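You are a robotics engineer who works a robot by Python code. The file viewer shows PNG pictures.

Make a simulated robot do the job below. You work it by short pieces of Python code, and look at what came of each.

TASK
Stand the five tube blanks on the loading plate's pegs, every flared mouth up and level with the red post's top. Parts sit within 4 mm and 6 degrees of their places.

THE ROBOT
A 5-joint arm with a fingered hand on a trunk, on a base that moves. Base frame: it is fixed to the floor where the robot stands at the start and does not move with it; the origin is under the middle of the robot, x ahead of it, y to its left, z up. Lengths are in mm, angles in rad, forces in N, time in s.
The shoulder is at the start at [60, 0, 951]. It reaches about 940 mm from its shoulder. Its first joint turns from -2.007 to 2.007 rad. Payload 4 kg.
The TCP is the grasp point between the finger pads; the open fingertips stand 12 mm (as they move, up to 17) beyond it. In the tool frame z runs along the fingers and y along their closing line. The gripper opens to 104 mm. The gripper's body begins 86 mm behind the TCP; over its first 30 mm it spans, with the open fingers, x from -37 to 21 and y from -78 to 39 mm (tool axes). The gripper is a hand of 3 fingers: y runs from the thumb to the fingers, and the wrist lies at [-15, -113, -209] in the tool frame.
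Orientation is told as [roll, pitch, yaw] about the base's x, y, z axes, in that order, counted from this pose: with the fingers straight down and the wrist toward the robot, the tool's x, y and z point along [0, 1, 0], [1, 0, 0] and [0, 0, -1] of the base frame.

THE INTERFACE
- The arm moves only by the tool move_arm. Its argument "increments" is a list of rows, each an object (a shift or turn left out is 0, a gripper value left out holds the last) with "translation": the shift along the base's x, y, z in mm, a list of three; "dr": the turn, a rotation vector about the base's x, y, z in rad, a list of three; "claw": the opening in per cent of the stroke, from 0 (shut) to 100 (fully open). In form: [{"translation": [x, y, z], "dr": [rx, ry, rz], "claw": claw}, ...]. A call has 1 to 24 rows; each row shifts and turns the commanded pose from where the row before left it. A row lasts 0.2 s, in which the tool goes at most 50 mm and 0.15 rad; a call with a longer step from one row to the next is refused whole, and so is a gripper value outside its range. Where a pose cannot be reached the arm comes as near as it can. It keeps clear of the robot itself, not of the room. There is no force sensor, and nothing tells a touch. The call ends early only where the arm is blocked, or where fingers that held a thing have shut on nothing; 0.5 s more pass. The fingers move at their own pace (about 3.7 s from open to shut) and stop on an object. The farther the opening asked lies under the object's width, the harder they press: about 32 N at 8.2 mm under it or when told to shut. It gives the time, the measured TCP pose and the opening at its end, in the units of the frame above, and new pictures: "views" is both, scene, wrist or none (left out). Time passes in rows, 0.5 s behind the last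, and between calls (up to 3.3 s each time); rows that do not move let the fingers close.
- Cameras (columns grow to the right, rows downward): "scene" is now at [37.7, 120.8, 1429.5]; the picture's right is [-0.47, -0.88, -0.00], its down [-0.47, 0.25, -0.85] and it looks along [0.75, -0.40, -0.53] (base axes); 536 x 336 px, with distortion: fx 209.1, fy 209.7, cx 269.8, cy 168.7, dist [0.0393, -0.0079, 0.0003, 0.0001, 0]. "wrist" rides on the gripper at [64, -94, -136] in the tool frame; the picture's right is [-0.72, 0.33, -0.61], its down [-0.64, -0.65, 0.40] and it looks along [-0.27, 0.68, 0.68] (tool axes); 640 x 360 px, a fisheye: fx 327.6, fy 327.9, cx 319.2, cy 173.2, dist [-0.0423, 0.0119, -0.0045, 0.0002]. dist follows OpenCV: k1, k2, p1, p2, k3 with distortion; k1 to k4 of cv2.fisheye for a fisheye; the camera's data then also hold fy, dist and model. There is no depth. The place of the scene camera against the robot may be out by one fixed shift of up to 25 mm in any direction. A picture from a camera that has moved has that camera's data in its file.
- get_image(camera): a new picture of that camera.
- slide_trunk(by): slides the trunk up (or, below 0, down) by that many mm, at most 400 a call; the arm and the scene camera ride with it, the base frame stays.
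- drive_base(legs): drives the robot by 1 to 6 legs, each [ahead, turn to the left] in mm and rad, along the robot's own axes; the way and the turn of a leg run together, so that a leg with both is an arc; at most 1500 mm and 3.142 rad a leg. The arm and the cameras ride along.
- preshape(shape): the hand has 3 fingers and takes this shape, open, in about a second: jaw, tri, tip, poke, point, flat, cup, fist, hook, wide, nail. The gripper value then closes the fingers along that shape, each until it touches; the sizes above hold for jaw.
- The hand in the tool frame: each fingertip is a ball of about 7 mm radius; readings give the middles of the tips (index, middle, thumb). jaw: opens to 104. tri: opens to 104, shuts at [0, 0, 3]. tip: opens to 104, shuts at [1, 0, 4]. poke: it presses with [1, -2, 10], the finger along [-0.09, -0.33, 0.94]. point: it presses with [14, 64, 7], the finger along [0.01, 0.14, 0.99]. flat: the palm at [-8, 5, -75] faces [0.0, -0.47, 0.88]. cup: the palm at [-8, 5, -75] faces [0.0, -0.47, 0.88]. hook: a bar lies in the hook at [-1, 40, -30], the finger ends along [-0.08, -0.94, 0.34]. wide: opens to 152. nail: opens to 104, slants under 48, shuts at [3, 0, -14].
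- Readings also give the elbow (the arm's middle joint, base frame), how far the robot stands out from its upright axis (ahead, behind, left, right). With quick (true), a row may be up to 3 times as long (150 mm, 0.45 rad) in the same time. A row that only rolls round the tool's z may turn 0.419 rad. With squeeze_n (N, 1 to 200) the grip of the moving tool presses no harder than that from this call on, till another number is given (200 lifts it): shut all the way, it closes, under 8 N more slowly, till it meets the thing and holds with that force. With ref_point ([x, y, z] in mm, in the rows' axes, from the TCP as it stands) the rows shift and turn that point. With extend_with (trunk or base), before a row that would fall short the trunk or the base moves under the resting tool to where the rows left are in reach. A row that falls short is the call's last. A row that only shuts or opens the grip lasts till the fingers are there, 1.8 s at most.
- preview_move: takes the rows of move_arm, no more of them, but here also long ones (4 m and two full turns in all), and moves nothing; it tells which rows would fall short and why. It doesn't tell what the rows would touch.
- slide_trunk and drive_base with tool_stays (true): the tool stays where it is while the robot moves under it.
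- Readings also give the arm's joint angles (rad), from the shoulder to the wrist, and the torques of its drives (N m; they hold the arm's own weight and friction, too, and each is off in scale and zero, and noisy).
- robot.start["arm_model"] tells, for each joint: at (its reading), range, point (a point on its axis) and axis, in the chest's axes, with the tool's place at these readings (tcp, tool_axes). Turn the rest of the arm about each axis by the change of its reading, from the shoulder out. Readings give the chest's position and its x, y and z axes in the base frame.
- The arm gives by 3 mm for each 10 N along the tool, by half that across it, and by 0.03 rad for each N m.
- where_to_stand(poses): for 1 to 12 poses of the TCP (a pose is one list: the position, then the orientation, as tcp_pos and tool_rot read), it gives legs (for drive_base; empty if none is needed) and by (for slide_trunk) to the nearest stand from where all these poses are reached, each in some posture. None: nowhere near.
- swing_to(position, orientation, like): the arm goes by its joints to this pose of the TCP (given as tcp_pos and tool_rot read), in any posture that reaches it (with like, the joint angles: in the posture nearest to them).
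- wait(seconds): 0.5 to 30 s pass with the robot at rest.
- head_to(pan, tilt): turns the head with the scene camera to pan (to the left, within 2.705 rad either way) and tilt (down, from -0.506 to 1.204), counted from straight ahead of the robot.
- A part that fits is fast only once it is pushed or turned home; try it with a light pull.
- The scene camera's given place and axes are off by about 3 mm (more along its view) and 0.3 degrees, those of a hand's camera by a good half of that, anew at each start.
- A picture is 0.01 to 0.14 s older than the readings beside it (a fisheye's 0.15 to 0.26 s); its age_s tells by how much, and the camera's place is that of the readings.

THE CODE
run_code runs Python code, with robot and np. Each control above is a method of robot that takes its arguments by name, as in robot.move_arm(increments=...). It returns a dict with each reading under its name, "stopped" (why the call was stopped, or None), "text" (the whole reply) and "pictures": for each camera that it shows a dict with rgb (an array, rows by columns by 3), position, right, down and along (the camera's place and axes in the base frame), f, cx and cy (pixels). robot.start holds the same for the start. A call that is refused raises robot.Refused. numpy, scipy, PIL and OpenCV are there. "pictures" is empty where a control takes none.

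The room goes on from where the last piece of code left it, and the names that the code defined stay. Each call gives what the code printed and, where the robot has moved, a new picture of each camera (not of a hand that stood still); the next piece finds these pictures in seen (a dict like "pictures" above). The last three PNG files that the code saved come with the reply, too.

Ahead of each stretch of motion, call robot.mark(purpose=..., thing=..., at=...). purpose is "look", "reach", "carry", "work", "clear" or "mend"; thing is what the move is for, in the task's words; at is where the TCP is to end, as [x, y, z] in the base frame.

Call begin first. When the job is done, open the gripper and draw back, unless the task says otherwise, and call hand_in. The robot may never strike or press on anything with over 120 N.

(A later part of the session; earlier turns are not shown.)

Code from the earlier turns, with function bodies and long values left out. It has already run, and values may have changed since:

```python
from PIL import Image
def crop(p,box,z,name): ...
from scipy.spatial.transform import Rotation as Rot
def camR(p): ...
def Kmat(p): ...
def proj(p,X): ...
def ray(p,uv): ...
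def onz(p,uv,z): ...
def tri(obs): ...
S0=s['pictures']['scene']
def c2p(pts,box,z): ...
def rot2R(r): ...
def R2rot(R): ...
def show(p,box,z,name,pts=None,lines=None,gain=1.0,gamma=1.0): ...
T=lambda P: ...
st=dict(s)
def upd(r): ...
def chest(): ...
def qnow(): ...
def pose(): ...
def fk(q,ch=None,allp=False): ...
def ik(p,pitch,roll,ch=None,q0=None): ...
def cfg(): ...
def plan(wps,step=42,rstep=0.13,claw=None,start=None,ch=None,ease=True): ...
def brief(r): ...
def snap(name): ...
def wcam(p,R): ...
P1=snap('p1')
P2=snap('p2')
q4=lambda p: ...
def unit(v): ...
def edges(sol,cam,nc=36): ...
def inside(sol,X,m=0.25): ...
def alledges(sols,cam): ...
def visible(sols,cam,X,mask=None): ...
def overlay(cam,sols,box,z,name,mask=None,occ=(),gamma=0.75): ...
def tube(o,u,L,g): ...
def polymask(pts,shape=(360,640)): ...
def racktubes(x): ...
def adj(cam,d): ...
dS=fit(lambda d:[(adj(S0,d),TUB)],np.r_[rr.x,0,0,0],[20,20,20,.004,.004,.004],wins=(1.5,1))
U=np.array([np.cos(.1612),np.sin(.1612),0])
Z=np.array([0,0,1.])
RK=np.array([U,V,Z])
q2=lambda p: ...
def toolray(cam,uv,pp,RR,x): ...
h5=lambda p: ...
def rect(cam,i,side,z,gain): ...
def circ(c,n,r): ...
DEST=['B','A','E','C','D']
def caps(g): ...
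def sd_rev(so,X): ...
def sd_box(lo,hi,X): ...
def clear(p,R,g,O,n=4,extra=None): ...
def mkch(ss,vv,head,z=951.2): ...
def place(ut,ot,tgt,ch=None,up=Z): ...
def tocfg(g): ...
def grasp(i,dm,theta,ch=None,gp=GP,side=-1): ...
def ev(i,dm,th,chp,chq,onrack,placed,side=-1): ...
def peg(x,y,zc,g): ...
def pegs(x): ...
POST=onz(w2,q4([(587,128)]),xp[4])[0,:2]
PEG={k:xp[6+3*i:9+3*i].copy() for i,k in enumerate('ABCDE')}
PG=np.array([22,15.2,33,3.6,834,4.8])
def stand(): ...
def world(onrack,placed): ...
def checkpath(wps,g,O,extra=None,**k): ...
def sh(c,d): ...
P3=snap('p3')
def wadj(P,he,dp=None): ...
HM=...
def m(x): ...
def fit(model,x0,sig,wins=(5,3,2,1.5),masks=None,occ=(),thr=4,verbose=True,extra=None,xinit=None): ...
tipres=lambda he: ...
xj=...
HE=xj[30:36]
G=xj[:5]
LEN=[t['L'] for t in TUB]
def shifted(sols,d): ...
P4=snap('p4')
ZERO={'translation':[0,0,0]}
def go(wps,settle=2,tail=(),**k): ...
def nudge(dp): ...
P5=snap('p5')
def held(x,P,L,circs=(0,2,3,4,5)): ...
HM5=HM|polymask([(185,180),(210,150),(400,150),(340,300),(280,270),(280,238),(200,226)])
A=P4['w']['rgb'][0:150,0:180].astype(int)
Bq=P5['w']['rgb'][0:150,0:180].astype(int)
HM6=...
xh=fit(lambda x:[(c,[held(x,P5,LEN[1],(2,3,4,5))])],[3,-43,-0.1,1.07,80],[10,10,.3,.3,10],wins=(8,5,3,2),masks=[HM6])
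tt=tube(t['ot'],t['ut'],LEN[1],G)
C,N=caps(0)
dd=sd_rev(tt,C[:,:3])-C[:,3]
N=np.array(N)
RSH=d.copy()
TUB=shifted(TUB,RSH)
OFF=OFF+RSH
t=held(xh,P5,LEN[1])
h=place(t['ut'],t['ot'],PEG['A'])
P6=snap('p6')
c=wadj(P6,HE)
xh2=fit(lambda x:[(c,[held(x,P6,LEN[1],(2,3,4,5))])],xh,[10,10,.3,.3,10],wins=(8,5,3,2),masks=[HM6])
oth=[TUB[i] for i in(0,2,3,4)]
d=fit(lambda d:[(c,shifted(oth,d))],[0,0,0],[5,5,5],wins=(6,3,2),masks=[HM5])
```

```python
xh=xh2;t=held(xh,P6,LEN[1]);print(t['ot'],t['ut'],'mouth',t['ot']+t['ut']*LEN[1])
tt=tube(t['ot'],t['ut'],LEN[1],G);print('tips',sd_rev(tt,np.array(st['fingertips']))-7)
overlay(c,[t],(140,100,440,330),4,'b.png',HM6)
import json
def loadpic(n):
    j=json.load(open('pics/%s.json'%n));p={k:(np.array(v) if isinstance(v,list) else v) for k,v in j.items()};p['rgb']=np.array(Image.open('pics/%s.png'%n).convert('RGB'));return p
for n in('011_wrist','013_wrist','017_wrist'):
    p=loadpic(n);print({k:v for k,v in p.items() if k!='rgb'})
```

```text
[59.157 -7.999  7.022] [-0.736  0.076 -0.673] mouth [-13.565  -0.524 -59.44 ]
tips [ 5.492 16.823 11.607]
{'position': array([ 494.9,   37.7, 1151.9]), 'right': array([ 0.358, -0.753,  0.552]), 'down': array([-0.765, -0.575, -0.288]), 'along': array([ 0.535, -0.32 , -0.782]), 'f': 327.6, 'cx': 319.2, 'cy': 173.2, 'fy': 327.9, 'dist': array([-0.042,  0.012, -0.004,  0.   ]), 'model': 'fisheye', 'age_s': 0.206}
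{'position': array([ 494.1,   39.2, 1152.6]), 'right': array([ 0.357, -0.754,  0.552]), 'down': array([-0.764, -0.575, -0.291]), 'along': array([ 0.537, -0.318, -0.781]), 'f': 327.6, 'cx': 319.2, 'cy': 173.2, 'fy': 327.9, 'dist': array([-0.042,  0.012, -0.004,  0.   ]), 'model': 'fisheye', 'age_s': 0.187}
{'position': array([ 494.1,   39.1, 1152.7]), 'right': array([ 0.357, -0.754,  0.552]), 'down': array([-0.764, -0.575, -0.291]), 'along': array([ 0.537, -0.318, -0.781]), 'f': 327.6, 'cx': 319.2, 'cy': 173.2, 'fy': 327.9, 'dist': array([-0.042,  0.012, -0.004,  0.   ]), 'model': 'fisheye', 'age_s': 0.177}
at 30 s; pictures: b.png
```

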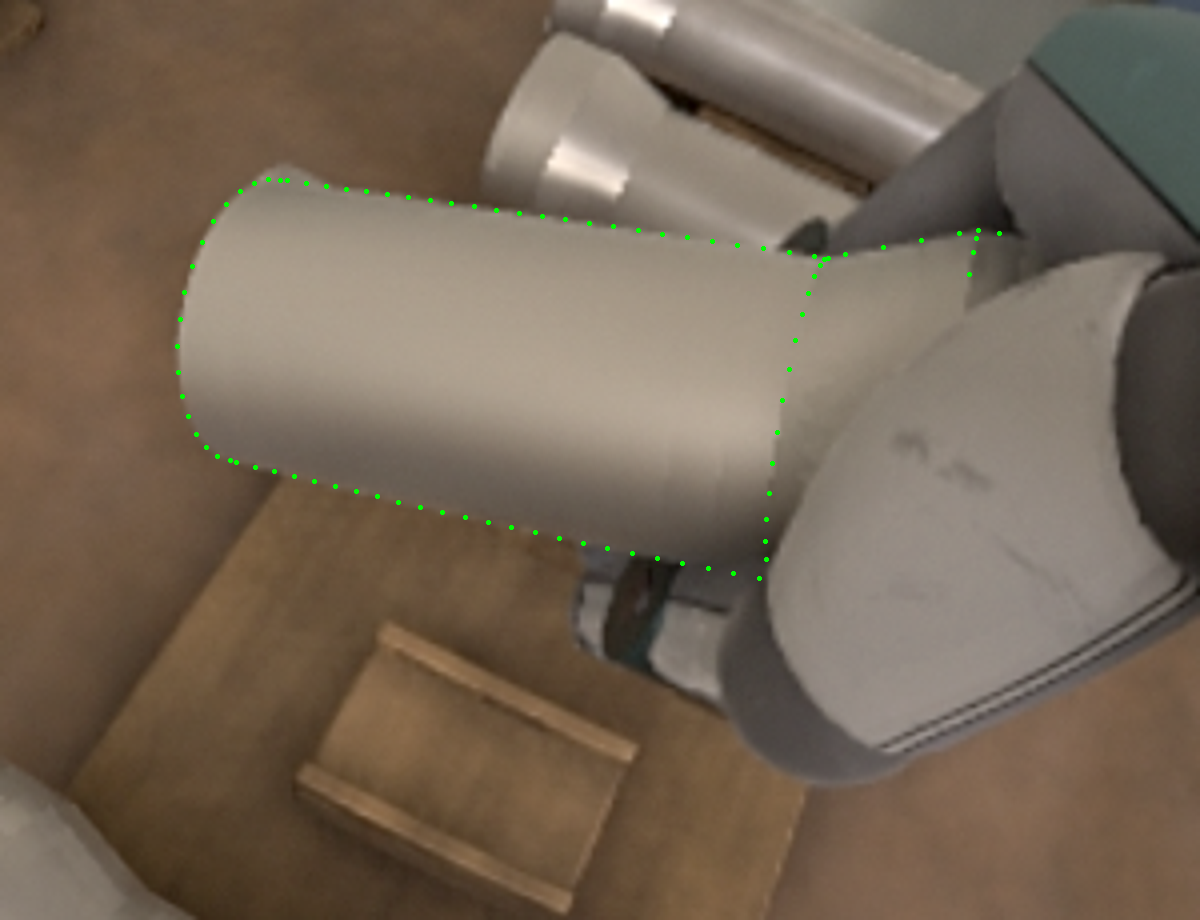

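```python
P2s=dict(P2,w=loadpic('017_wrist'));w2s=wadj(P2s,HE)
TUB0=racktubes(xj[:30])
print('tube shift in settled view',fit(lambda d:[(w2s,shifted(TUB0,d))],[0,0,0],[5,5,5],wins=(4,2),masks=[HM]))
dS=fit(lambda d:[(adj(S0,d),TUB0)],np.r_[dS[:3],0,0,0],[20,20,20,.004,.004,.004],wins=(1.5,1));Sa=adj(S0,dS);print(dS)
def peg(x,y,zc,g):
    rc,rp,hp,ch,zb,cz=g
    return dict(o=np.array([x,y,0.]),u=Z,prof=[(zb,rc),(zc,rc),(zc+.01,rp),(zc+hp-cz,rp),(zc+hp,rp-ch)],n=[8,0,10,0],circ=[(zb,rc),(zc+hp-cz,rp),(zc+hp,rp-ch)])
LK=[LEN[i] for i in(1,0,3,4,2)]
def pegs(x): return [peg(*x[7+2*i:9+2*i],x[6]-LK[i],x[:6]) for i in range(5)]
x0=np.r_[PG,1003.5,np.ravel([PEG[k][:2]+[0,-1.5] for k in 'ABCDE'])]
xp=fit(lambda x:[(w2s,pegs(x)),(Sa,pegs(x))],x0,[2,2,.01,2,2,2,3]+[4,4]*5,wins=(3,2,1.5));print(xp[:7],xp[7:].reshape(5,2))
PEG={k:np.r_[xp[7+2*i:9+2*i],xp[6]-LK[i]] for i,k in enumerate('ABCDE')};PG=xp[:6]
cc=np.mean(list(PEG.values()),0)[:2];print(cc,[np.linalg.norm(v[:2]-cc).round(2) for v in PEG.values()])
POST=POST+[0,-1.5]
def heldcaps(t,L):
    return np.array([np.r_[t['ot']+t['ut']*s_,18 if s_<L-25 else 23] for s_ in np.linspace(8,L-12,15)])
def hover(t,k,dz): return place(t['ut'],t['ot'],PEG[k]+[0,0,dz])
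h=hover(t,'A',0);O=world([0,2,3,4],[])
for gg in(5,40,55): print(gg,clear(h['p'],h['R'],gg,O))
ch_=tocfg(hover(t,'A',33+18));c0=cfg();print(c0,ch_)
wps=[np.r_[660,-60,975,c0[3]-0.03,0.2],np.r_[655,90,1030,ch_[3]+.03,ch_[4]+0.2],sh(ch_,[0,-5,14]),ch_]
checkpath(wps,5,O,heldcaps(t,LEN[1]))
```

```text
n [256] rms 0.288
tube shift in settled view [-0.508  0.418  2.127]
n [676] rms 0.263
[ -9.801  -2.854 -12.186  -0.      0.004  -0.003]
n [484, 461] rms 0.327
[  21.951   15.387   33.       3.715  832.789    5.019 1002.596] [[656.286 217.116]
 [669.148 137.988]
 [597.567 101.335]
 [576.966 229.43 ]
 [540.625 158.142]]
[608.118 168.802] [np.float64(68.22), np.float64(68.37), np.float64(68.29), np.float64(68.16), np.float64(68.33)]
5 [(15.2, 'post', 'middle'), (18.7, 'A', 'index'), (49.9, 'B', 'thumb'), (81.8, 'C', 'thumb')]
40 [(4.4, 'post', 'middle'), (25.5, 'A', 'thumb'), (52.4, 'B', 'thumb'), (70.7, 'C', 'thumb')]
55 [(-1.1, 'post', 'middle'), (29.3, 'A', 'thumb'), (54.7, 'B', 'thumb'), (66.6, 'C', 'thumb')]
[ 661.8   -100.9    900.9      2.342    0.565] [ 665.812  183.444 1003.668    2.085   -1.007]
(8.0, 'A', 'held', [666.0, 183.0, 1004.0])
(24.6, 'post', 'middle', [666.0, 183.0, 1004.0])
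(46.7, 'T3', 'middle', [662.0, -98.0, 908.0])
(56.4, 'cr2', 'middle', [662.0, -98.0, 908.0])
(61.4, 'T1', 'held', [662.0, -98.0, 908.0])
at 30 s; pictures: none, as the robot has not moved
```

```python
robot.mark(purpose='carry',thing='shortest tube blank to the tallest peg',at=h['p'].round(1).tolist())
r=go(wps,step=30,rstep=0.12)
P7=snap('p7');c=wadj(P7,HE)
xh2=fit(lambda x:[(c,[held(x,P7,LEN[1],(2,3,4,5))])],xh,[10,10,.3,.3,10],wins=(8,5,3,2),masks=[HM6]);print(xh,xh2,fit.sd)
t=held(xh2,P7,LEN[1],(2,3,4,5))
PS=pegs(xp)
overlay(c,[t]+PS,(60,60,460,360),3,'a.png',HM6)
```

```text
20 rows
{'stopped': None, 'clock': 33.8, 'tcp_pos': [666.2, 183.0, 1004.3], 'tool_rot': [-0.828, -0.073, 0.15], 'finger_gap': 0.3, 'fingertips': [[5.5, -3.9, -1.2], [-10.0, -3.9, 2.0], [0.9, -10.0, 1.7]], 'joint angles': [0.73, 0.079, 0.0, 1.995, 0.0, 0.014, -1.007], 'joint torques': [1.3, -8.38, -0.2, -10.59, -0.03, -1.05, 0.15], 'chest position': [136.5, 518.8, 950.5]}
cfg [ 666.2    183.    1004.3      2.088   -1.007]
n [87] rms 0.266
[ -1.918 -47.042  -0.103   0.914  80.371] [ -2.689 -45.457  -0.112   0.843  79.418] [0.328 0.486 0.006 0.008 0.173]
at 34 s; pictures: scene, wrist, a.png
```

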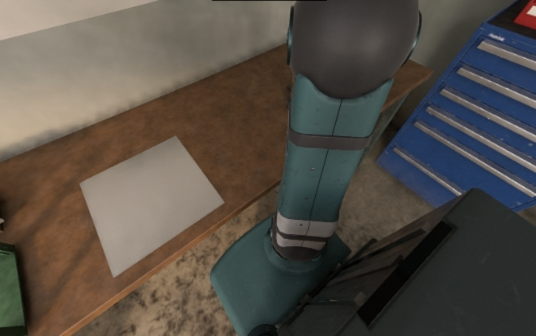

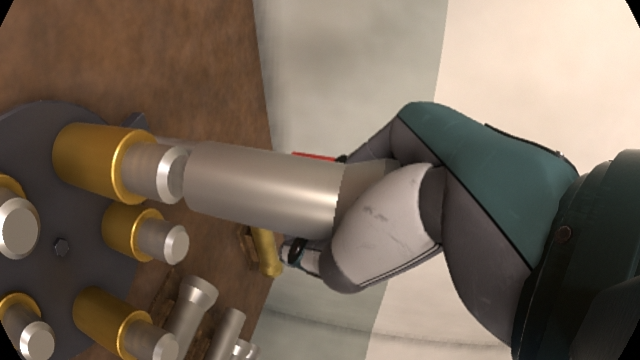

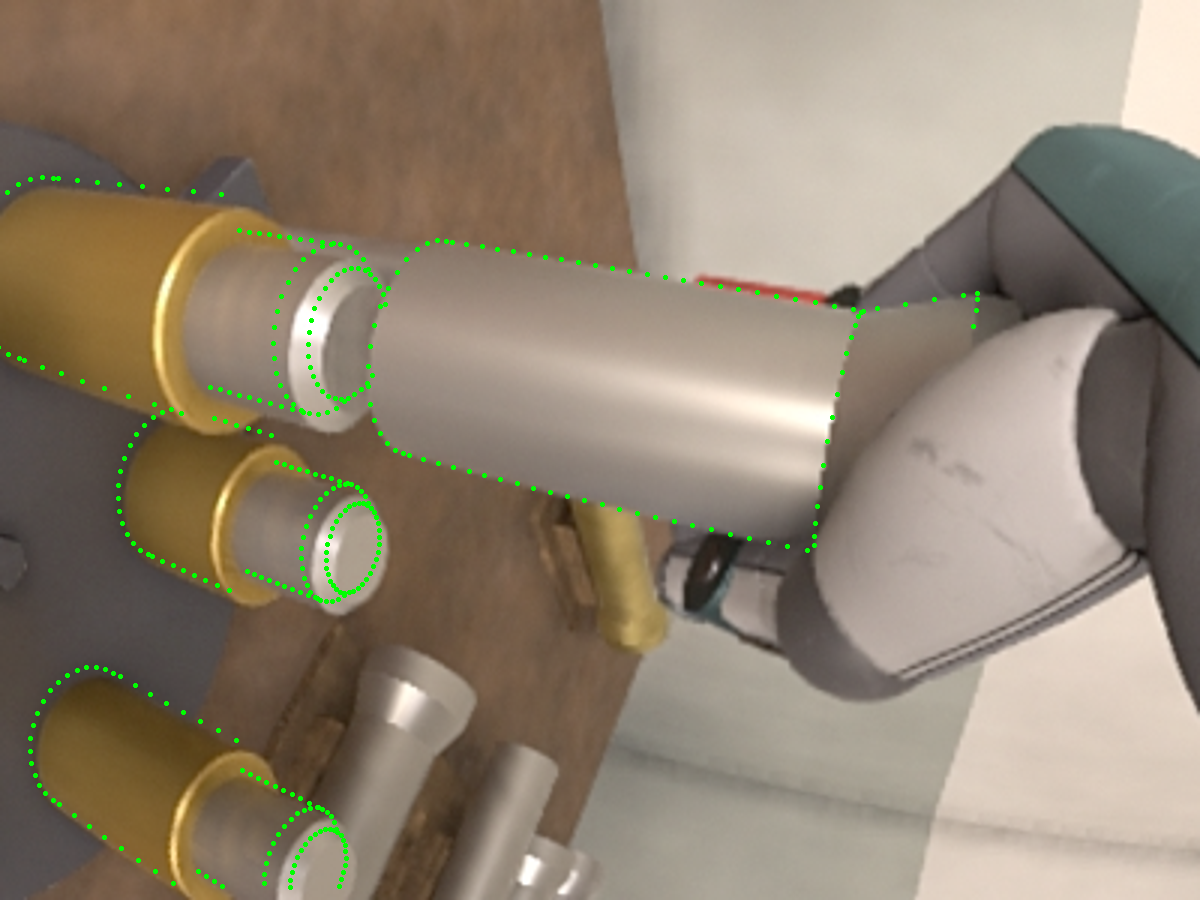

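```python
def plate(x):
    "x: 6 shape, top z, centre x,y, radius, angle"
    out=[]
    for i,k in enumerate((0,-1,-2,1,2)):
        a=x[10]+k*2*np.pi/5;out.append(peg(x[7]+x[9]*np.cos(a),x[8]+x[9]*np.sin(a),x[6]-LK[i],x[:6]))
    return out
xq=np.r_[PG,xp[6],cc,68.27,np.arctan2(PEG['A'][1]-cc[1],PEG['A'][0]-cc[0])]
print([p['o'][:2] for p in plate(xq)])
d=fit(lambda d:[(c,shifted(plate(xq),d))],[-2,-1,1],[5,5,5],wins=(5,3,2),masks=[HM6],occ=[t]);print(d)
PP=[P1,P2s,P3,P4,P7]
def m(x):
    tb=racktubes(x[:30]);pl=plate(x[36:47]);cams=[wadj(P,x[30:36],x[47+6*i:53+6*i]) for i,P in enumerate(PP)]
    return [(cams[0],tb),(cams[1],tb[:2]+tb[4:]+pl),(cams[2],tb),(cams[3],tb),(cams[4],pl)]
M7=HM6|polymask([(178,175),(200,138),(400,150),(340,300),(185,215)])
x0=np.r_[xj[:30],np.zeros(6),xq,np.zeros(30)];xi=np.r_[xj[:30],HE,xq,np.zeros(24),-d,0,0,0]
lo=[2.5]*3+[.004]*3;ti=[.4]*3+[.0012]*3
xk=fit(m,x0,[2,2,3,3,1]+[5,5,5,.05,6]*5+[1.5]*3+[.003]*3+[2,2,.01,2,3,2,5,5,5,2,.05]+lo+ti+lo+ti+ti,wins=(4,2,1.5),masks=[HM]*4+[M7],extra=lambda x:tipres(x[30:36]),xinit=xi)
print(xk[:5]);print(xk[5:30].reshape(5,5));print(xk[30:36]*[1,1,1,1000,1000,1000]);print(xk[36:47]);print(xk[47:].reshape(-1,6)*[1,1,1,1000,1000,1000])
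cm=m(xk)[4];overlay(cm[0],cm[1],(0,100,260,360),4,'a.png',M7)
```

```text
[array([656.32 , 217.149]), array([668.994, 137.9  ]), array([597.54 , 101.357]), array([577.033, 229.585]), array([540.705, 158.021])]
n [423] rms 0.368
[-0.879 -2.123  2.813]
n [714, 753, 348, 320, 424] rms 0.246
[18.132 23.635 13.809 16.028  2.753]
[[ 591.645  -39.585  850.056    0.159  133.933]
 [ 616.789 -106.587  850.297    0.159   99.745]
 [ 606.164 -179.533  850.268    0.16   166.075]
 [ 637.218 -245.783  850.212    0.16   116.067]
 [ 628.702 -318.992  849.851    0.165  150.369]]
[ 0.51  -1.04  -0.551 -2.139 -4.685  2.095]
[  21.767   15.413   33.       3.95   836.375    4.295 1005.95   605.871  168.48    67.66     0.789]
[[ 0.042 -1.865  2.481 -0.443  3.247 -0.249]
 [-0.327 -0.083 -0.046  0.4    0.678  0.801]
 [-0.539 -0.188  1.374  4.332 -1.088  0.444]
 [ 0.298  0.313  0.352 -0.391 -1.504 -0.931]
 [ 0.059 -0.147 -0.492 -1.398 -0.497 -0.17 ]]
at 34 s; pictures: a.png
```

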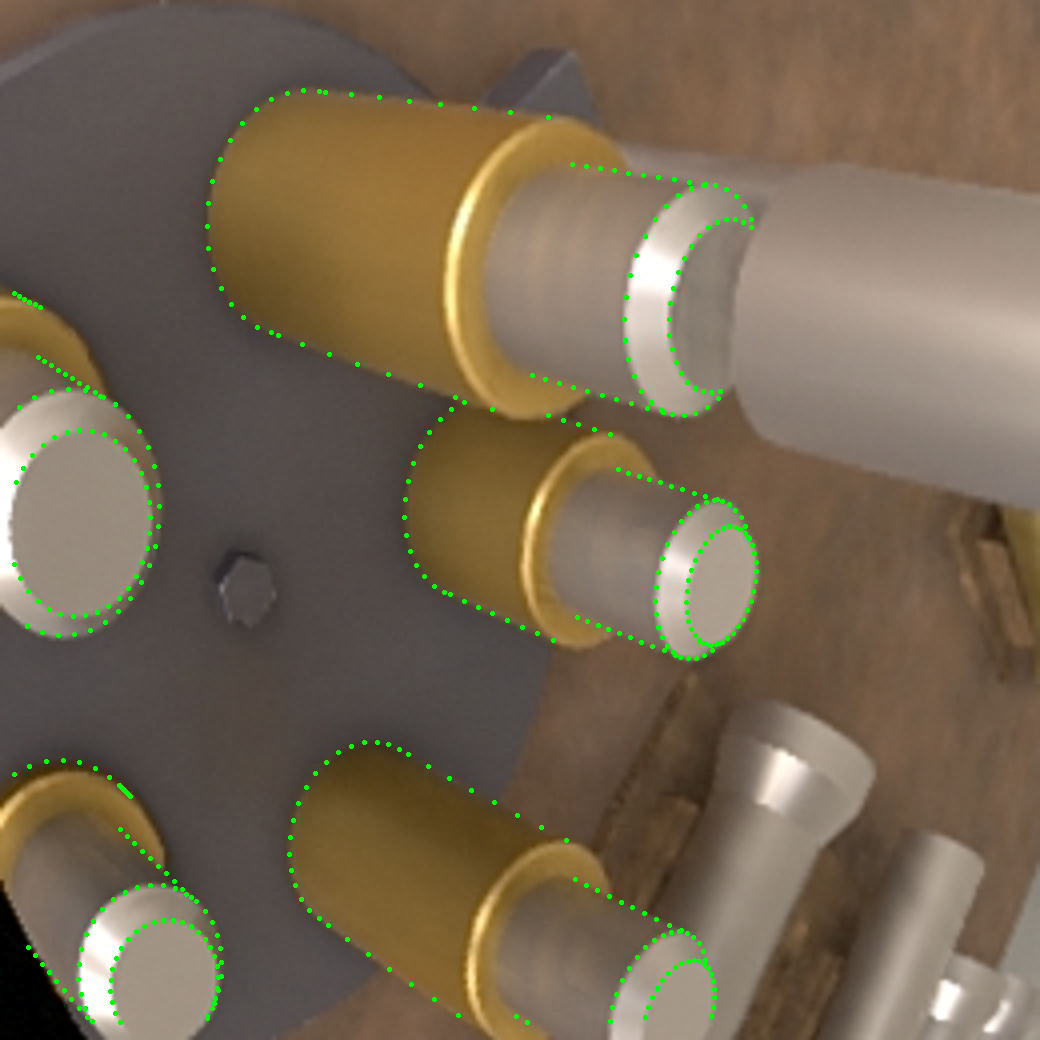

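```python
HE=xk[30:36];G=xk[:5];TUB0=racktubes(xk[:30]);LEN=[t['L'] for t in TUB0];xq=xk[36:47];PS=plate(xq);PG=xq[:6]
PEG={k:np.r_[PS[i]['o'][:2],xq[6]-LK[i]] for i,k in enumerate('ABCDE')};print(PEG)
POST=onz(wadj(P2s,HE),q4([(587+6,128+4)]),PG[4])[0,:2];print('post',POST)
c6=wadj(P6,HE)
def rackmove(x,idx):
    Rz=Rot.from_rotvec([0,0,x[2]]).as_matrix();c0=np.array([680,-165,0.]);return [dict(TUB0[i],o=Rz@(TUB0[i]['o']-c0)+c0+[x[0],x[1],x[3]],u=Rz@TUB0[i]['u']) for i in idx]
xr=fit(lambda x:[(c6,rackmove(x,(0,2,3,4)))],[-2,11,0,0],[5,5,.03,.5],wins=(6,3,2),masks=[HM5]);print('rack',xr)
TUB=rackmove(xr*[1,1,1,0],range(5));OFF=np.array([xr[0],xr[1]-2.5,0])
def measure(P,i,xh,mask,circs=(2,3,4,5),wins=(6,3,2)):
    c=wadj(P,HE);k=DEST[i]
    xh=fit(lambda x:[(c,[held(x,P,LEN[i],circs)])],xh,[10,10,.3,.3,10],wins=wins,masks=[mask]);sd=fit.sd
    t=held(xh,P,LEN[i],circs)
    d=fit(lambda d:[(c,shifted(PS,d))],[0,0,0],[3,3,3],wins=(5,3,1.5),masks=[mask],occ=[t])
    print('xh',xh,'sd',sd,'\npeg shift',d,'tube end - seat',t['o']-PEG[k]-d,'axis',t['u'])
    return xh,t,d,c
xh,t,d,c=measure(P7,1,xh2,HM6)
h=place(t['ut'],t['ot'],PEG['A']+d+[0,0,37]);print(tocfg(h),cfg())
show(c,(100,100,400,250),4,'a.png',lines=[[np.r_[POST,z] for z in(836,900,950,1006)]]+[circ(np.r_[POST,z],Z,7) for z in(985,1006)])
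```

```text
{'A': array([653.543, 216.493, 907.15 ]), 'B': array([666.265, 137.977, 873.266]), 'C': array([595.524, 101.616, 891.096]), 'D': array([574.939, 228.656, 857.069]), 'E': array([539.082, 157.658, 841.54 ])}
post [722.886 186.755]
n [191] rms 0.289
rack [-3.045 11.882 -0.006  0.089]
n [86] rms 0.252
n [428] rms 0.24
xh [ -2.551 -45.612  -0.115   0.838  80.437] sd [0.32  0.462 0.005 0.008 0.165] 
peg shift [-0.118  0.358  0.272] tube end - seat [ 1.279  2.06  47.114] axis [ 0.022 -0.042  0.999]
[664.217 183.206 995.899   2.047  -1.033] [ 666.2    183.    1004.3      2.088   -1.007]
at 34 s; pictures: a.png
```

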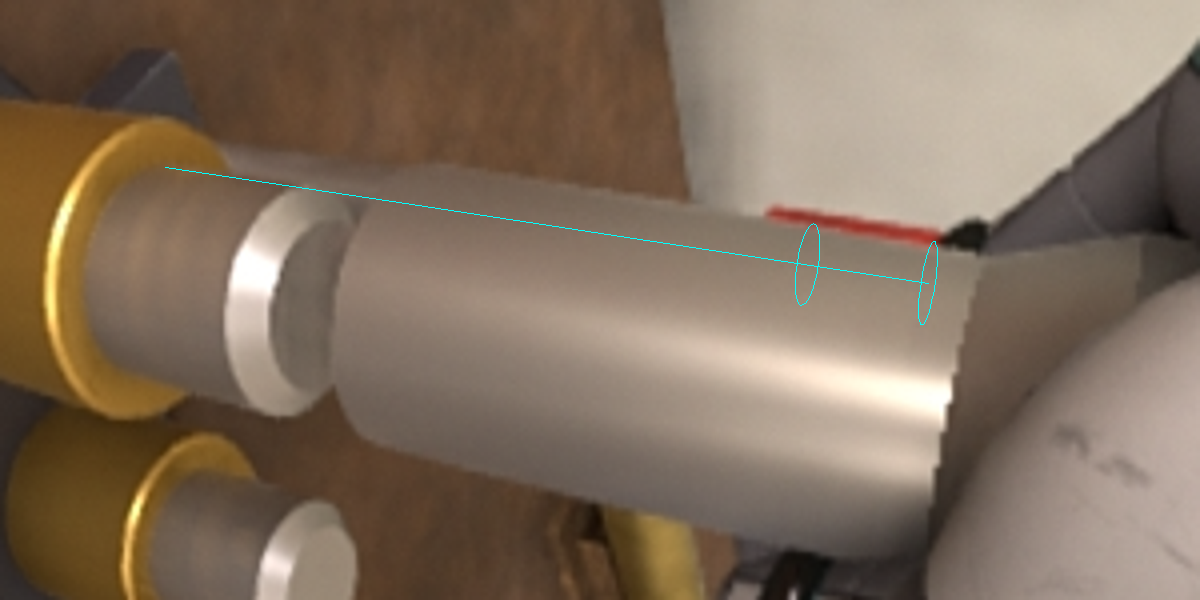

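```python
POST=np.array([722.5,187.5])
r=go([tocfg(place(t['ut'],t['ot'],PEG['A']+d+[0,0,34.5]))],step=8)
P8=snap('p8');xh,t,d,c=measure(P8,1,xh,HM6)
overlay(c,[t]+shifted(PS,d),(60,100,400,300),4,'a.png',HM6)
```

```text
4 rows
{'stopped': None, 'clock': 34.7, 'tcp_pos': [664.2, 184.4, 993.7], 'tool_rot': [-0.875, -0.091, 0.165], 'finger_gap': 0.3, 'fingertips': [[5.5, -3.9, -1.2], [-10.0, -3.9, 2.0], [0.9, -10.0, 1.7]], 'joint angles': [0.73, 0.082, 0.0, 2.053, 0.0, -0.093, -1.033], 'joint torques': [1.46, -8.92, -0.16, -10.48, -0.07, -1.08, 0.09], 'chest position': [136.6, 518.7, 950.5]}
cfg [664.2   184.4   993.7     2.042  -1.033]
n [86] rms 0.295
n [370] rms 0.237
xh [ -2.335 -45.283  -0.112   0.839  81.167] sd [0.341 0.505 0.006 0.009 0.179] 
peg shift [-0.025  0.564  0.048] tube end - seat [ 0.57   0.709 34.03 ] axis [-0.006  0.001  1.   ]
at 35 s; pictures: scene, wrist, a.png
```

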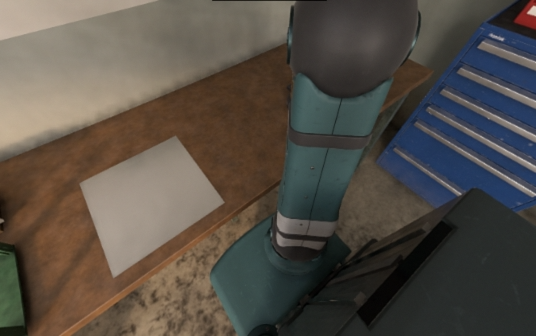

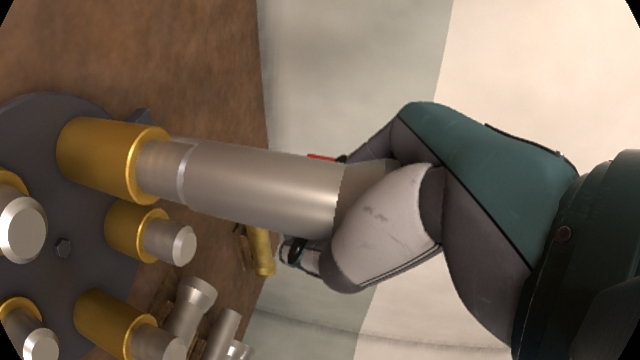

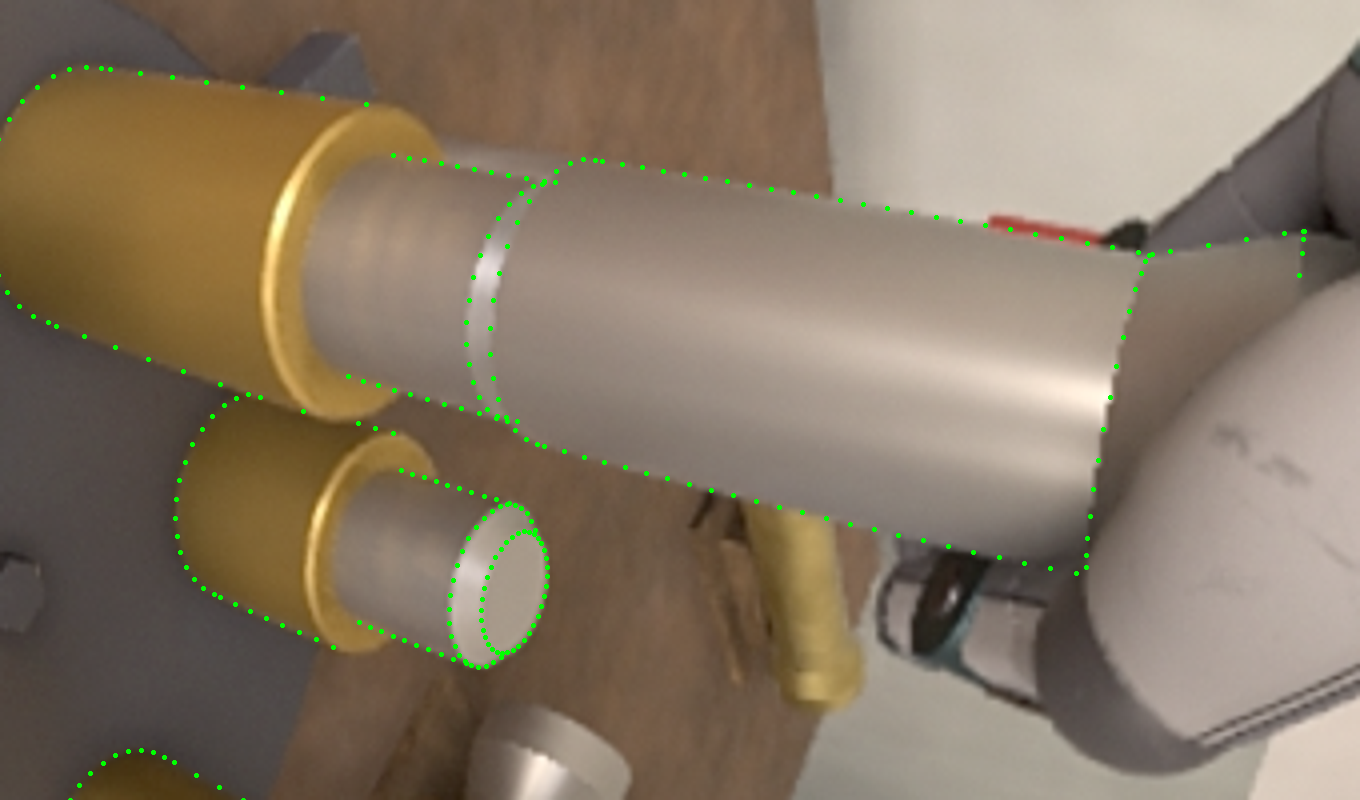

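```python
r=go([nudge([-0.5,-0.6,-3]),nudge([-0.5,-0.6,-13])],step=4,ease=False)
P9=snap('p9');xh,t,d,c=measure(P9,1,xh,HM6)
e=t['o']-PEG['A']-d
if e[2]<24 and np.hypot(*e[:2])<2 and np.linalg.norm(d)<2:
    r=go([nudge([0,0,-(e[2]-1.5)])],step=6)
    P9=snap('p9');xh,t,d,c=measure(P9,1,xh,HM6)
overlay(c,[t]+shifted(PS,d),(60,100,400,300),4,'a.png',HM6)
```

```text
6 rows
{'stopped': None, 'clock': 36.1, 'tcp_pos': [663.9, 183.4, 979.9], 'tool_rot': [-0.875, -0.091, 0.166], 'finger_gap': 0.3, 'fingertips': [[5.5, -3.9, -1.2], [-10.0, -3.9, 2.0], [0.9, -10.0, 1.7]], 'joint angles': [0.731, 0.101, 0.0, 2.073, 0.0, -0.131, -1.033], 'joint torques': [1.42, -8.63, -0.27, -9.82, -0.07, -0.95, 0.09], 'chest position': [136.7, 518.7, 950.5]}
cfg [663.9   183.4   979.9     2.043  -1.033]
n [82] rms 0.394
n [349] rms 0.266
xh [ -4.371 -48.576  -0.088   0.89   82.483] sd [0.418 0.689 0.007 0.012 0.259] 
peg shift [-0.168 -0.235 -1.176] tube end - seat [-0.261  0.507 22.12 ] axis [-0.03   0.027  0.999]
7 rows
{'stopped': None, 'clock': 37.7, 'tcp_pos': [664.7, 182.5, 959.4], 'tool_rot': [-0.872, -0.092, 0.165], 'finger_gap': 0.4, 'fingertips': [[5.5, -3.9, -1.2], [-10.2, -3.7, 1.2], [0.9, -10.0, 1.7]], 'joint angles': [0.728, 0.133, 0.0, 2.098, 0.0, -0.187, -1.03], 'joint torques': [0.46, -7.49, -0.12, -7.23, -0.08, -0.2, 0.24], 'chest position': [136.5, 518.5, 950.6]}
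cfg [664.7   182.5   959.4     2.044  -1.03 ]
n [79] rms 0.339
n [292] rms 0.272
xh [ -0.866 -48.552  -0.14    0.797  84.035] sd [0.342 0.507 0.006 0.008 0.18 ] 
peg shift [ 1.222  1.536 -1.005] tube end - seat [-1.608  2.434  0.281] axis [ 0.021 -0.023  1.   ]
at 38 s; pictures: scene, wrist, a.png
```

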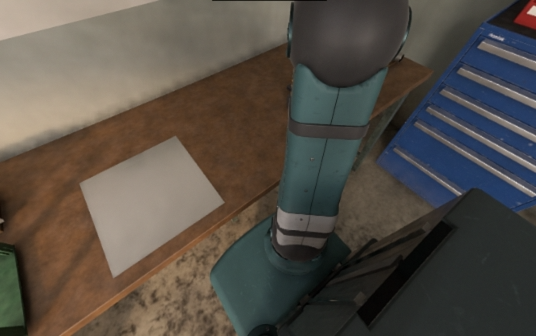

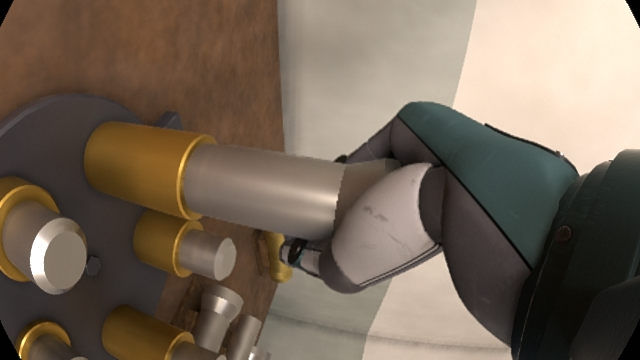

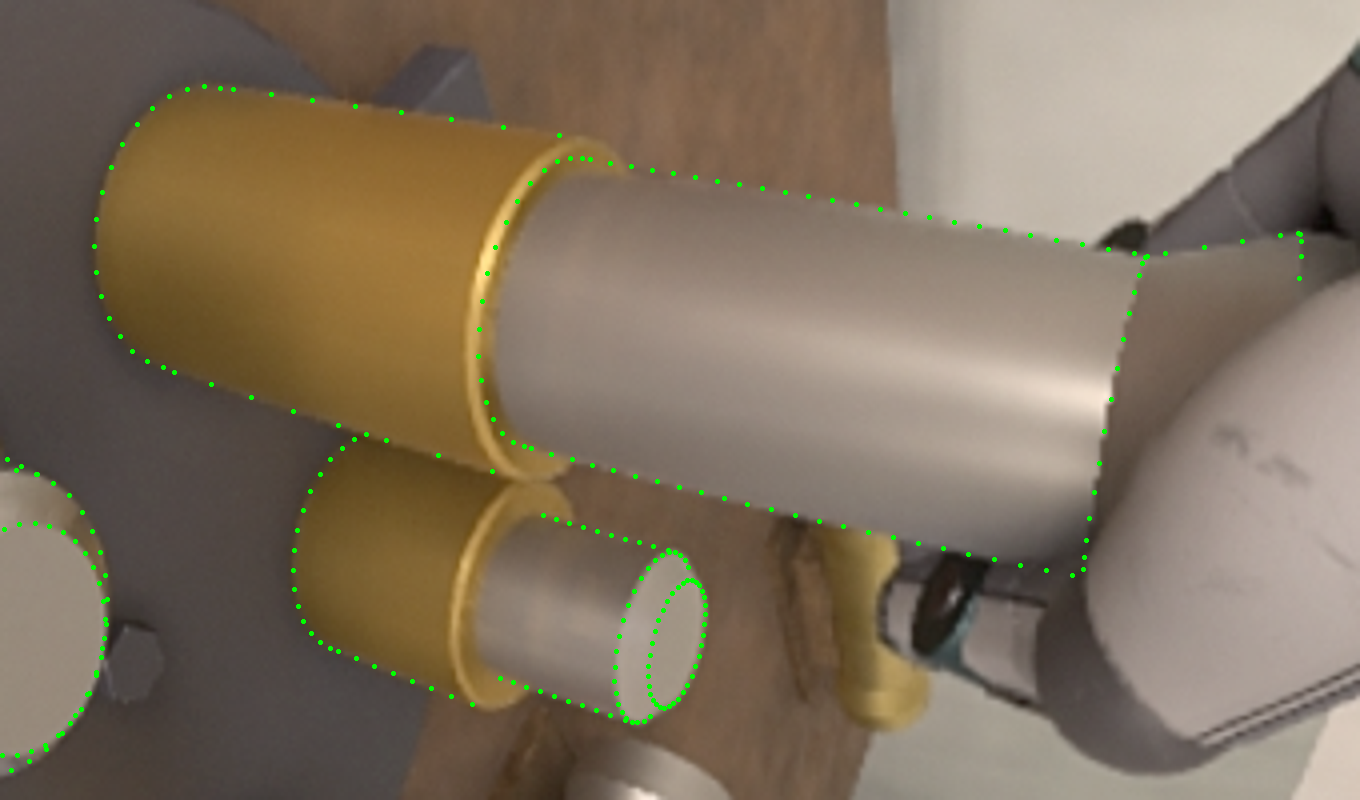

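```python
p,R=pose();O=world([0,2,3,4],[1])
for gg in(20,30,38,45):
  for dy in(0,-3,-6):
    best={}
    for dz in range(0,80,3):
        C,N=caps(gg);X=C[:,:3]@R.T+p+R[:,1]*dy+Z*dz;N=np.array(N)
        for k in('post','T2@'):
            dd=O[k](X)-C[:,3]
            for n in('index','middle','thumb'): best[k,n]=min(best.get((k,n),99),round(float(dd[N==n].min()),1))
    print(gg,dy,best)
for th in(8,12,16):
    g=grasp(0,38,np.radians(th),gp=np.array([-1.5,-.5,4.]));h=place(g['ut'],g['ot'],PEG['B']);O1=world([2,3,4],[1])
    print(th,g['q'],g['ut'],clear(g['p'],g['R'],47,O1,3),clear(h['p'],h['R'],40,O1,3))
```

```text
20 0 {('post', 'index'): 20.3, ('post', 'middle'): 12.5, ('post', 'thumb'): 61.1, ('T2@', 'index'): 1.6, ('T2@', 'middle'): 0.3, ('T2@', 'thumb'): -5.7}
20 -3 {('post', 'index'): 23.0, ('post', 'middle'): 14.9, ('post', 'thumb'): 64.1, ('T2@', 'index'): -1.2, ('T2@', 'middle'): -2.5, ('T2@', 'thumb'): -2.9}
20 -6 {('post', 'index'): 25.7, ('post', 'middle'): 17.3, ('post', 'thumb'): 67.1, ('T2@', 'index'): -4.1, ('T2@', 'middle'): -5.4, ('T2@', 'thumb'): -0.1}
30 0 {('post', 'index'): 16.3, ('post', 'middle'): 9.3, ('post', 'thumb'): 66.1, ('T2@', 'index'): 2.9, ('T2@', 'middle'): 1.1, ('T2@', 'thumb'): -2.2}
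30 -3 {('post', 'index'): 19.0, ('post', 'middle'): 11.8, ('post', 'thumb'): 69.1, ('T2@', 'index'): 0.2, ('T2@', 'middle'): -1.5, ('T2@', 'thumb'): 0.6}
30 -6 {('post', 'index'): 21.6, ('post', 'middle'): 14.3, ('post', 'thumb'): 72.1, ('T2@', 'index'): -2.6, ('T2@', 'middle'): -4.3, ('T2@', 'thumb'): 3.5}
38 0 {('post', 'index'): 13.3, ('post', 'middle'): 6.5, ('post', 'thumb'): 70.1, ('T2@', 'index'): 3.6, ('T2@', 'middle'): 1.8, ('T2@', 'thumb'): 0.6}
38 -3 {('post', 'index'): 15.8, ('post', 'middle'): 9.1, ('post', 'thumb'): 73.1, ('T2@', 'index'): 0.9, ('T2@', 'middle'): -0.9, ('T2@', 'thumb'): 3.4}
38 -6 {('post', 'index'): 18.4, ('post', 'middle'): 11.6, ('post', 'thumb'): 76.0, ('T2@', 'index'): -1.7, ('T2@', 'middle'): -3.5, ('T2@', 'thumb'): 5.8}
45 0 {('post', 'index'): 10.8, ('post', 'middle'): 4.0, ('post', 'thumb'): 73.6, ('T2@', 'index'): 4.0, ('T2@', 'middle'): 2.1, ('T2@', 'thumb'): 1.6}
45 -3 {('post', 'index'): 13.2, ('post', 'middle'): 6.7, ('post', 'thumb'): 76.5, ('T2@', 'index'): 1.4, ('T2@', 'middle'): -0.4, ('T2@', 'thumb'): 4.0}
45 -6 {('post', 'index'): 15.7, ('post', 'middle'): 9.2, ('post', 'thumb'): 79.5, ('T2@', 'index'): -1.1, ('T2@', 'middle'): -3.0, ('T2@', 'thumb'): 6.3}
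8 [1.019 0.787 1.191 0.553 0.685] [ 0.931 -0.     0.366] [(5.5, 'cr1', 'middle'), (10.1, 'rackbase', 'middle'), (11.2, 'cr2', 'middle')] [(-7.9, 'C', 'palm'), (-1.6, 'D', 'wrist'), (14.3, 'E', 'wrist')]
12 [1.018 0.843 1.063 0.709 0.675] [ 0.947 -0.     0.321] [(4.5, 'cr1', 'middle'), (8.4, 'rackbase', 'middle'), (9.3, 'cr2', 'middle')] [(-4.7, 'C', 'palm'), (3.4, 'D', 'wrist'), (15.1, 'T2@', 'thumb')]
16 [1.018 0.916 0.909 0.876 0.662] [ 0.962 -0.     0.273] [(3.7, 'cr1', 'middle'), (6.9, 'rackbase', 'middle'), (7.5, 'cr2', 'middle')] [(-1.0, 'C', 'palm'), (8.8, 'D', 'wrist'), (14.8, 'T2@', 'thumb')]
at 38 s; pictures: none, as the robot has not moved
```

```python
robot.mark(purpose='clear',thing='shortest tube blank',at=(p+[0,0,85]).round(1).tolist())
r=upd(robot.move_arm(increments=[{'claw':41},dict(ZERO),dict(ZERO)]));brief(r)
P10=snap('p10');c=wadj(P10,HE)
d=fit(lambda d:[(c,shifted(PS,d))],[0,0,0],[3,3,3],wins=(4,2,1.5),masks=[M7]);print(d)
overlay(c,shifted([tube(PEG['A'],Z,LEN[1],G)]+PS,d),(60,100,420,320),4,'a.png',HM6)
```

```text
{'stopped': None, 'clock': 39.5, 'tcp_pos': [663.9, 184.5, 958.3], 'tool_rot': [-0.872, -0.09, 0.165], 'finger_gap': 42.2, 'fingertips': [[6.5, 27.9, 3.7], [-11.1, 27.4, 4.5], [0.3, -29.3, 3.2]], 'joint angles': [0.73, 0.134, 0.0, 2.098, 0.0, -0.188, -1.031], 'joint torques': [1.51, -8.38, -0.24, -8.65, -0.07, -0.87, 0.09], 'chest position': [136.5, 518.8, 950.5]}
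n [291] rms 0.27
[ 0.246 -0.331 -0.49 ]
at 40 s; pictures: scene, wrist, a.png
```

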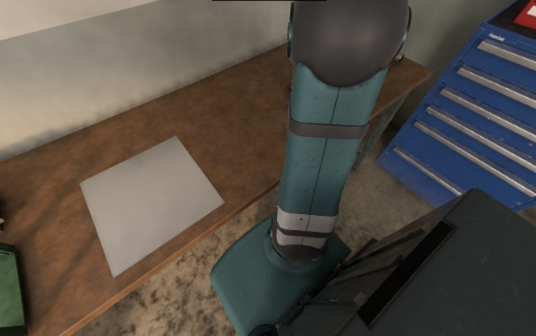

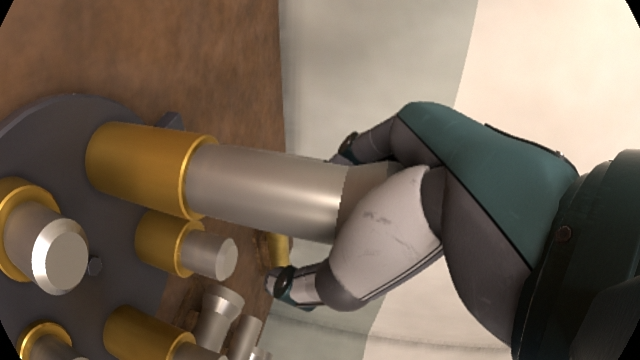

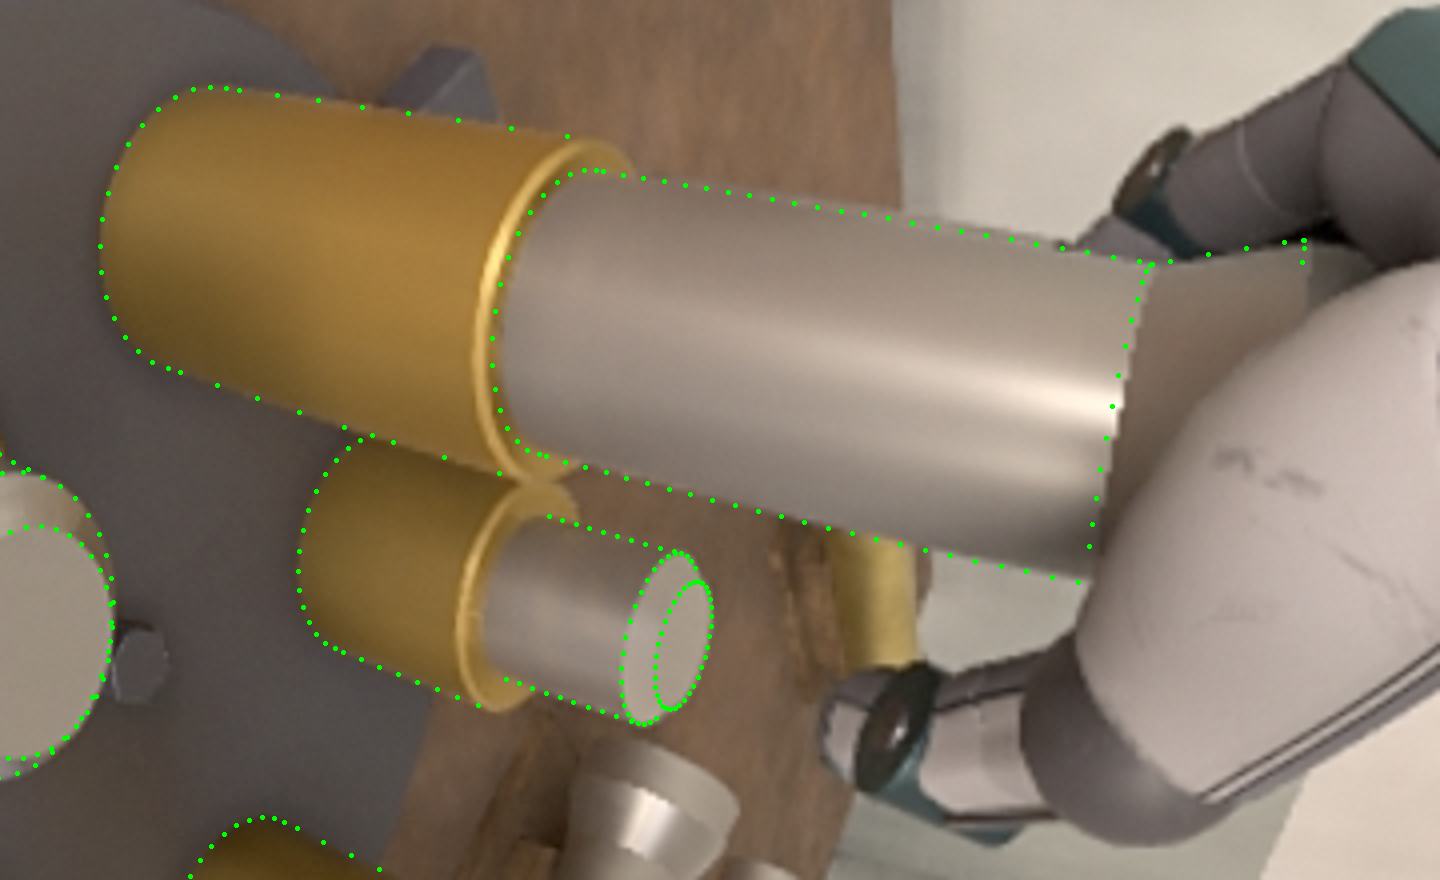

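```python
GP=np.array([-1.5,-.6,4.2])
def apdir(g):
    a=np.cross(g['R'][:,1],U);return a*np.sign(a[2])
g=grasp(0,39,np.radians(17),gp=GP);cg=tocfg(g);ap=apdir(g);print(cg,g['q'],ap)
c0=cfg()
w_a=[sh(c0,[0,0,30]),sh(c0,[0,0,72])]
checkpath(w_a,42,world([0,2,3,4],[1]))
w_b=[np.r_[672,120,1075,2.15,-0.6],np.r_[680,20,1040,2.5,0.3],sh(cg,90*ap),sh(cg,35*ap)]
checkpath(w_b,47,world([0,2,3,4],[1]),start=w_a[-1])
```

```text
[683.815 -14.516 854.132   2.723   0.656] [1.019 0.938 0.863 0.922 0.656] [ 0.047 -0.289  0.956]
(-0.5, 'T2@', 'palm', [664.0, 184.0, 965.0])
(6.6, 'post', 'middle', [664.0, 184.0, 965.0])
(30.2, 'A', 'thumb', [664.0, 184.0, 965.0])
(59.9, 'B', 'thumb', [664.0, 184.0, 965.0])
(74.4, 'C', 'thumb', [664.0, 184.0, 965.0])
IK trouble [686.208 -27.867 981.848   2.676   0.587] [1.027 1.094 0.215 1.367 0.587]
IK trouble [686.411 -29.287 979.08    2.681   0.595] [1.028 1.098 0.215 1.368 0.595]
IK trouble [686.606 -30.643 976.305   2.686   0.602] [1.029 1.103 0.215 1.369 0.602]
IK trouble [686.791 -31.931 973.527   2.691   0.61 ] [1.03  1.107 0.215 1.369 0.61 ]
IK trouble [686.966 -33.146 970.75    2.695   0.616] [1.031 1.111 0.215 1.37  0.616]
IK trouble [687.131 -34.285 967.98    2.7     0.622] [1.032 1.115 0.215 1.37  0.622]
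IK trouble [687.285 -35.342 965.218   2.704   0.628] [1.033 1.119 0.215 1.369 0.628]
IK trouble [687.426 -36.313 962.471   2.707   0.633] [1.034 1.123 0.215 1.369 0.633]
IK trouble [687.554 -37.195 959.741   2.711   0.638] [1.035 1.127 0.215 1.368 0.638]
IK trouble [687.669 -37.981 957.033   2.713   0.642] [1.035 1.131 0.215 1.367 0.642]
IK trouble [687.77  -38.669 954.352   2.716   0.646] [1.036 1.135 0.215 1.366 0.646]
IK trouble [687.856 -39.254 951.7     2.718   0.649] [1.036 1.139 0.215 1.364 0.649]
IK trouble [687.926 -39.731 949.083   2.72    0.652] [1.037 1.143 0.215 1.362 0.652]
IK trouble [687.98  -40.096 946.504   2.721   0.654] [1.037 1.146 0.215 1.36  0.654]
IK trouble [688.017 -40.344 943.967   2.722   0.655] [1.037 1.15  0.215 1.358 0.655]
IK trouble [688.036 -40.472 941.477   2.723   0.656] [1.037 1.153 0.215 1.355 0.656]
IK trouble [688.037 -40.48  939.029   2.723   0.656] [1.037 1.157 0.215 1.351 0.656]
IK trouble [688.022 -40.398 936.575   2.723   0.656] [1.037 1.16  0.215 1.348 0.656]
IK trouble [687.994 -40.235 934.104   2.723   0.656] [1.037 1.163 0.215 1.345 0.656]
IK trouble [687.951 -39.991 931.618   2.723   0.656] [1.037 1.167 0.215 1.341 0.656]
IK trouble [687.895 -39.667 929.118   2.723   0.656] [1.037 1.17  0.215 1.338 0.656]
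IK trouble [687.825 -39.264 926.604   2.723   0.656] [1.036 1.173 0.215 1.335 0.656]
(19.8, 'T1', 'middle', [685.0, -25.0, 888.0])
(25.0, 'post', 'index', [665.0, 179.0, 1035.0])
(26.8, 'T2@', 'thumb', [665.0, 179.0, 1035.0])
(29.6, 'cr2', 'middle', [685.0, -25.0, 888.0])
(33.0, 'cr1', 'middle', [685.0, -25.0, 888.0])
at 40 s; pictures: none, as the robot has not moved
```

```python
w_b=[np.r_[672,120,1060,2.12,-0.6],np.r_[680,25,1025,2.35,0.3],np.r_[685,-20,940,2.58,0.62],sh(cg,30*ap)]
checkpath(w_b,47,world([0,2,3,4],[1]),start=w_a[-1])
r=go(w_a,step=16,settle=0)
robot.mark(purpose='reach',thing='134 mm tube blank',at=g['p'].round(1).tolist())
r=go(w_b,claw=45)
P11=snap('p11');c=wadj(P11,HE)
xr=fit(lambda x:[(c,rackmove(x,(0,2,3,4)))],xr,[5,5,.02,2],wins=(6,3,2),masks=[HM]);print('rack',xr)
overlay(c,rackmove(xr,(0,2,3,4)),(140,60,540,360),3,'a.png',HM)
```

```text
(16.4, 'T1', 'middle', [685.0, -23.0, 883.0])
(23.9, 'post', 'index', [665.0, 179.0, 1034.0])
(25.7, 'T2@', 'thumb', [665.0, 179.0, 1034.0])
(25.8, 'cr2', 'middle', [685.0, -23.0, 883.0])
(28.1, 'cr1', 'middle', [685.0, -23.0, 883.0])
6 rows
{'stopped': None, 'clock': 41.0, 'tcp_pos': [664.1, 184.0, 1031.8], 'tool_rot': [-0.872, -0.09, 0.165], 'finger_gap': 42.0, 'fingertips': [[5.9, 29.7, 3.8], [-11.1, 27.4, 4.5], [0.3, -29.3, 3.2]], 'joint angles': [0.728, 0.037, 0.0, 1.988, 0.0, 0.021, -1.031], 'joint torques': [1.23, -7.23, -0.06, -9.72, -0.05, -0.83, 0.17], 'chest position': [136.5, 518.7, 950.5]}
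cfg [ 664.1    184.    1031.8      2.046   -1.031]
20 rows
{'stopped': None, 'clock': 45.4, 'tcp_pos': [685.3, -22.5, 882.0], 'tool_rot': [0.262, 0.297, -1.421], 'finger_gap': 46.0, 'fingertips': [[6.6, 30.2, 3.6], [-11.2, 29.9, 3.8], [0.6, -31.1, 3.0]], 'joint angles': [1.025, 0.962, 0.0, 0.744, 0.0, 1.018, 0.654], 'joint torques': [1.43, -16.67, -0.26, -9.21, -0.04, -0.54, 0.01], 'chest position': [136.5, 518.8, 950.5]}
cfg [685.3   -22.5   882.      2.724   0.654]
n [303] rms 0.269
rack [-2.112 13.015 -0.004  0.289]
at 45 s; pictures: scene, wrist, a.png
```

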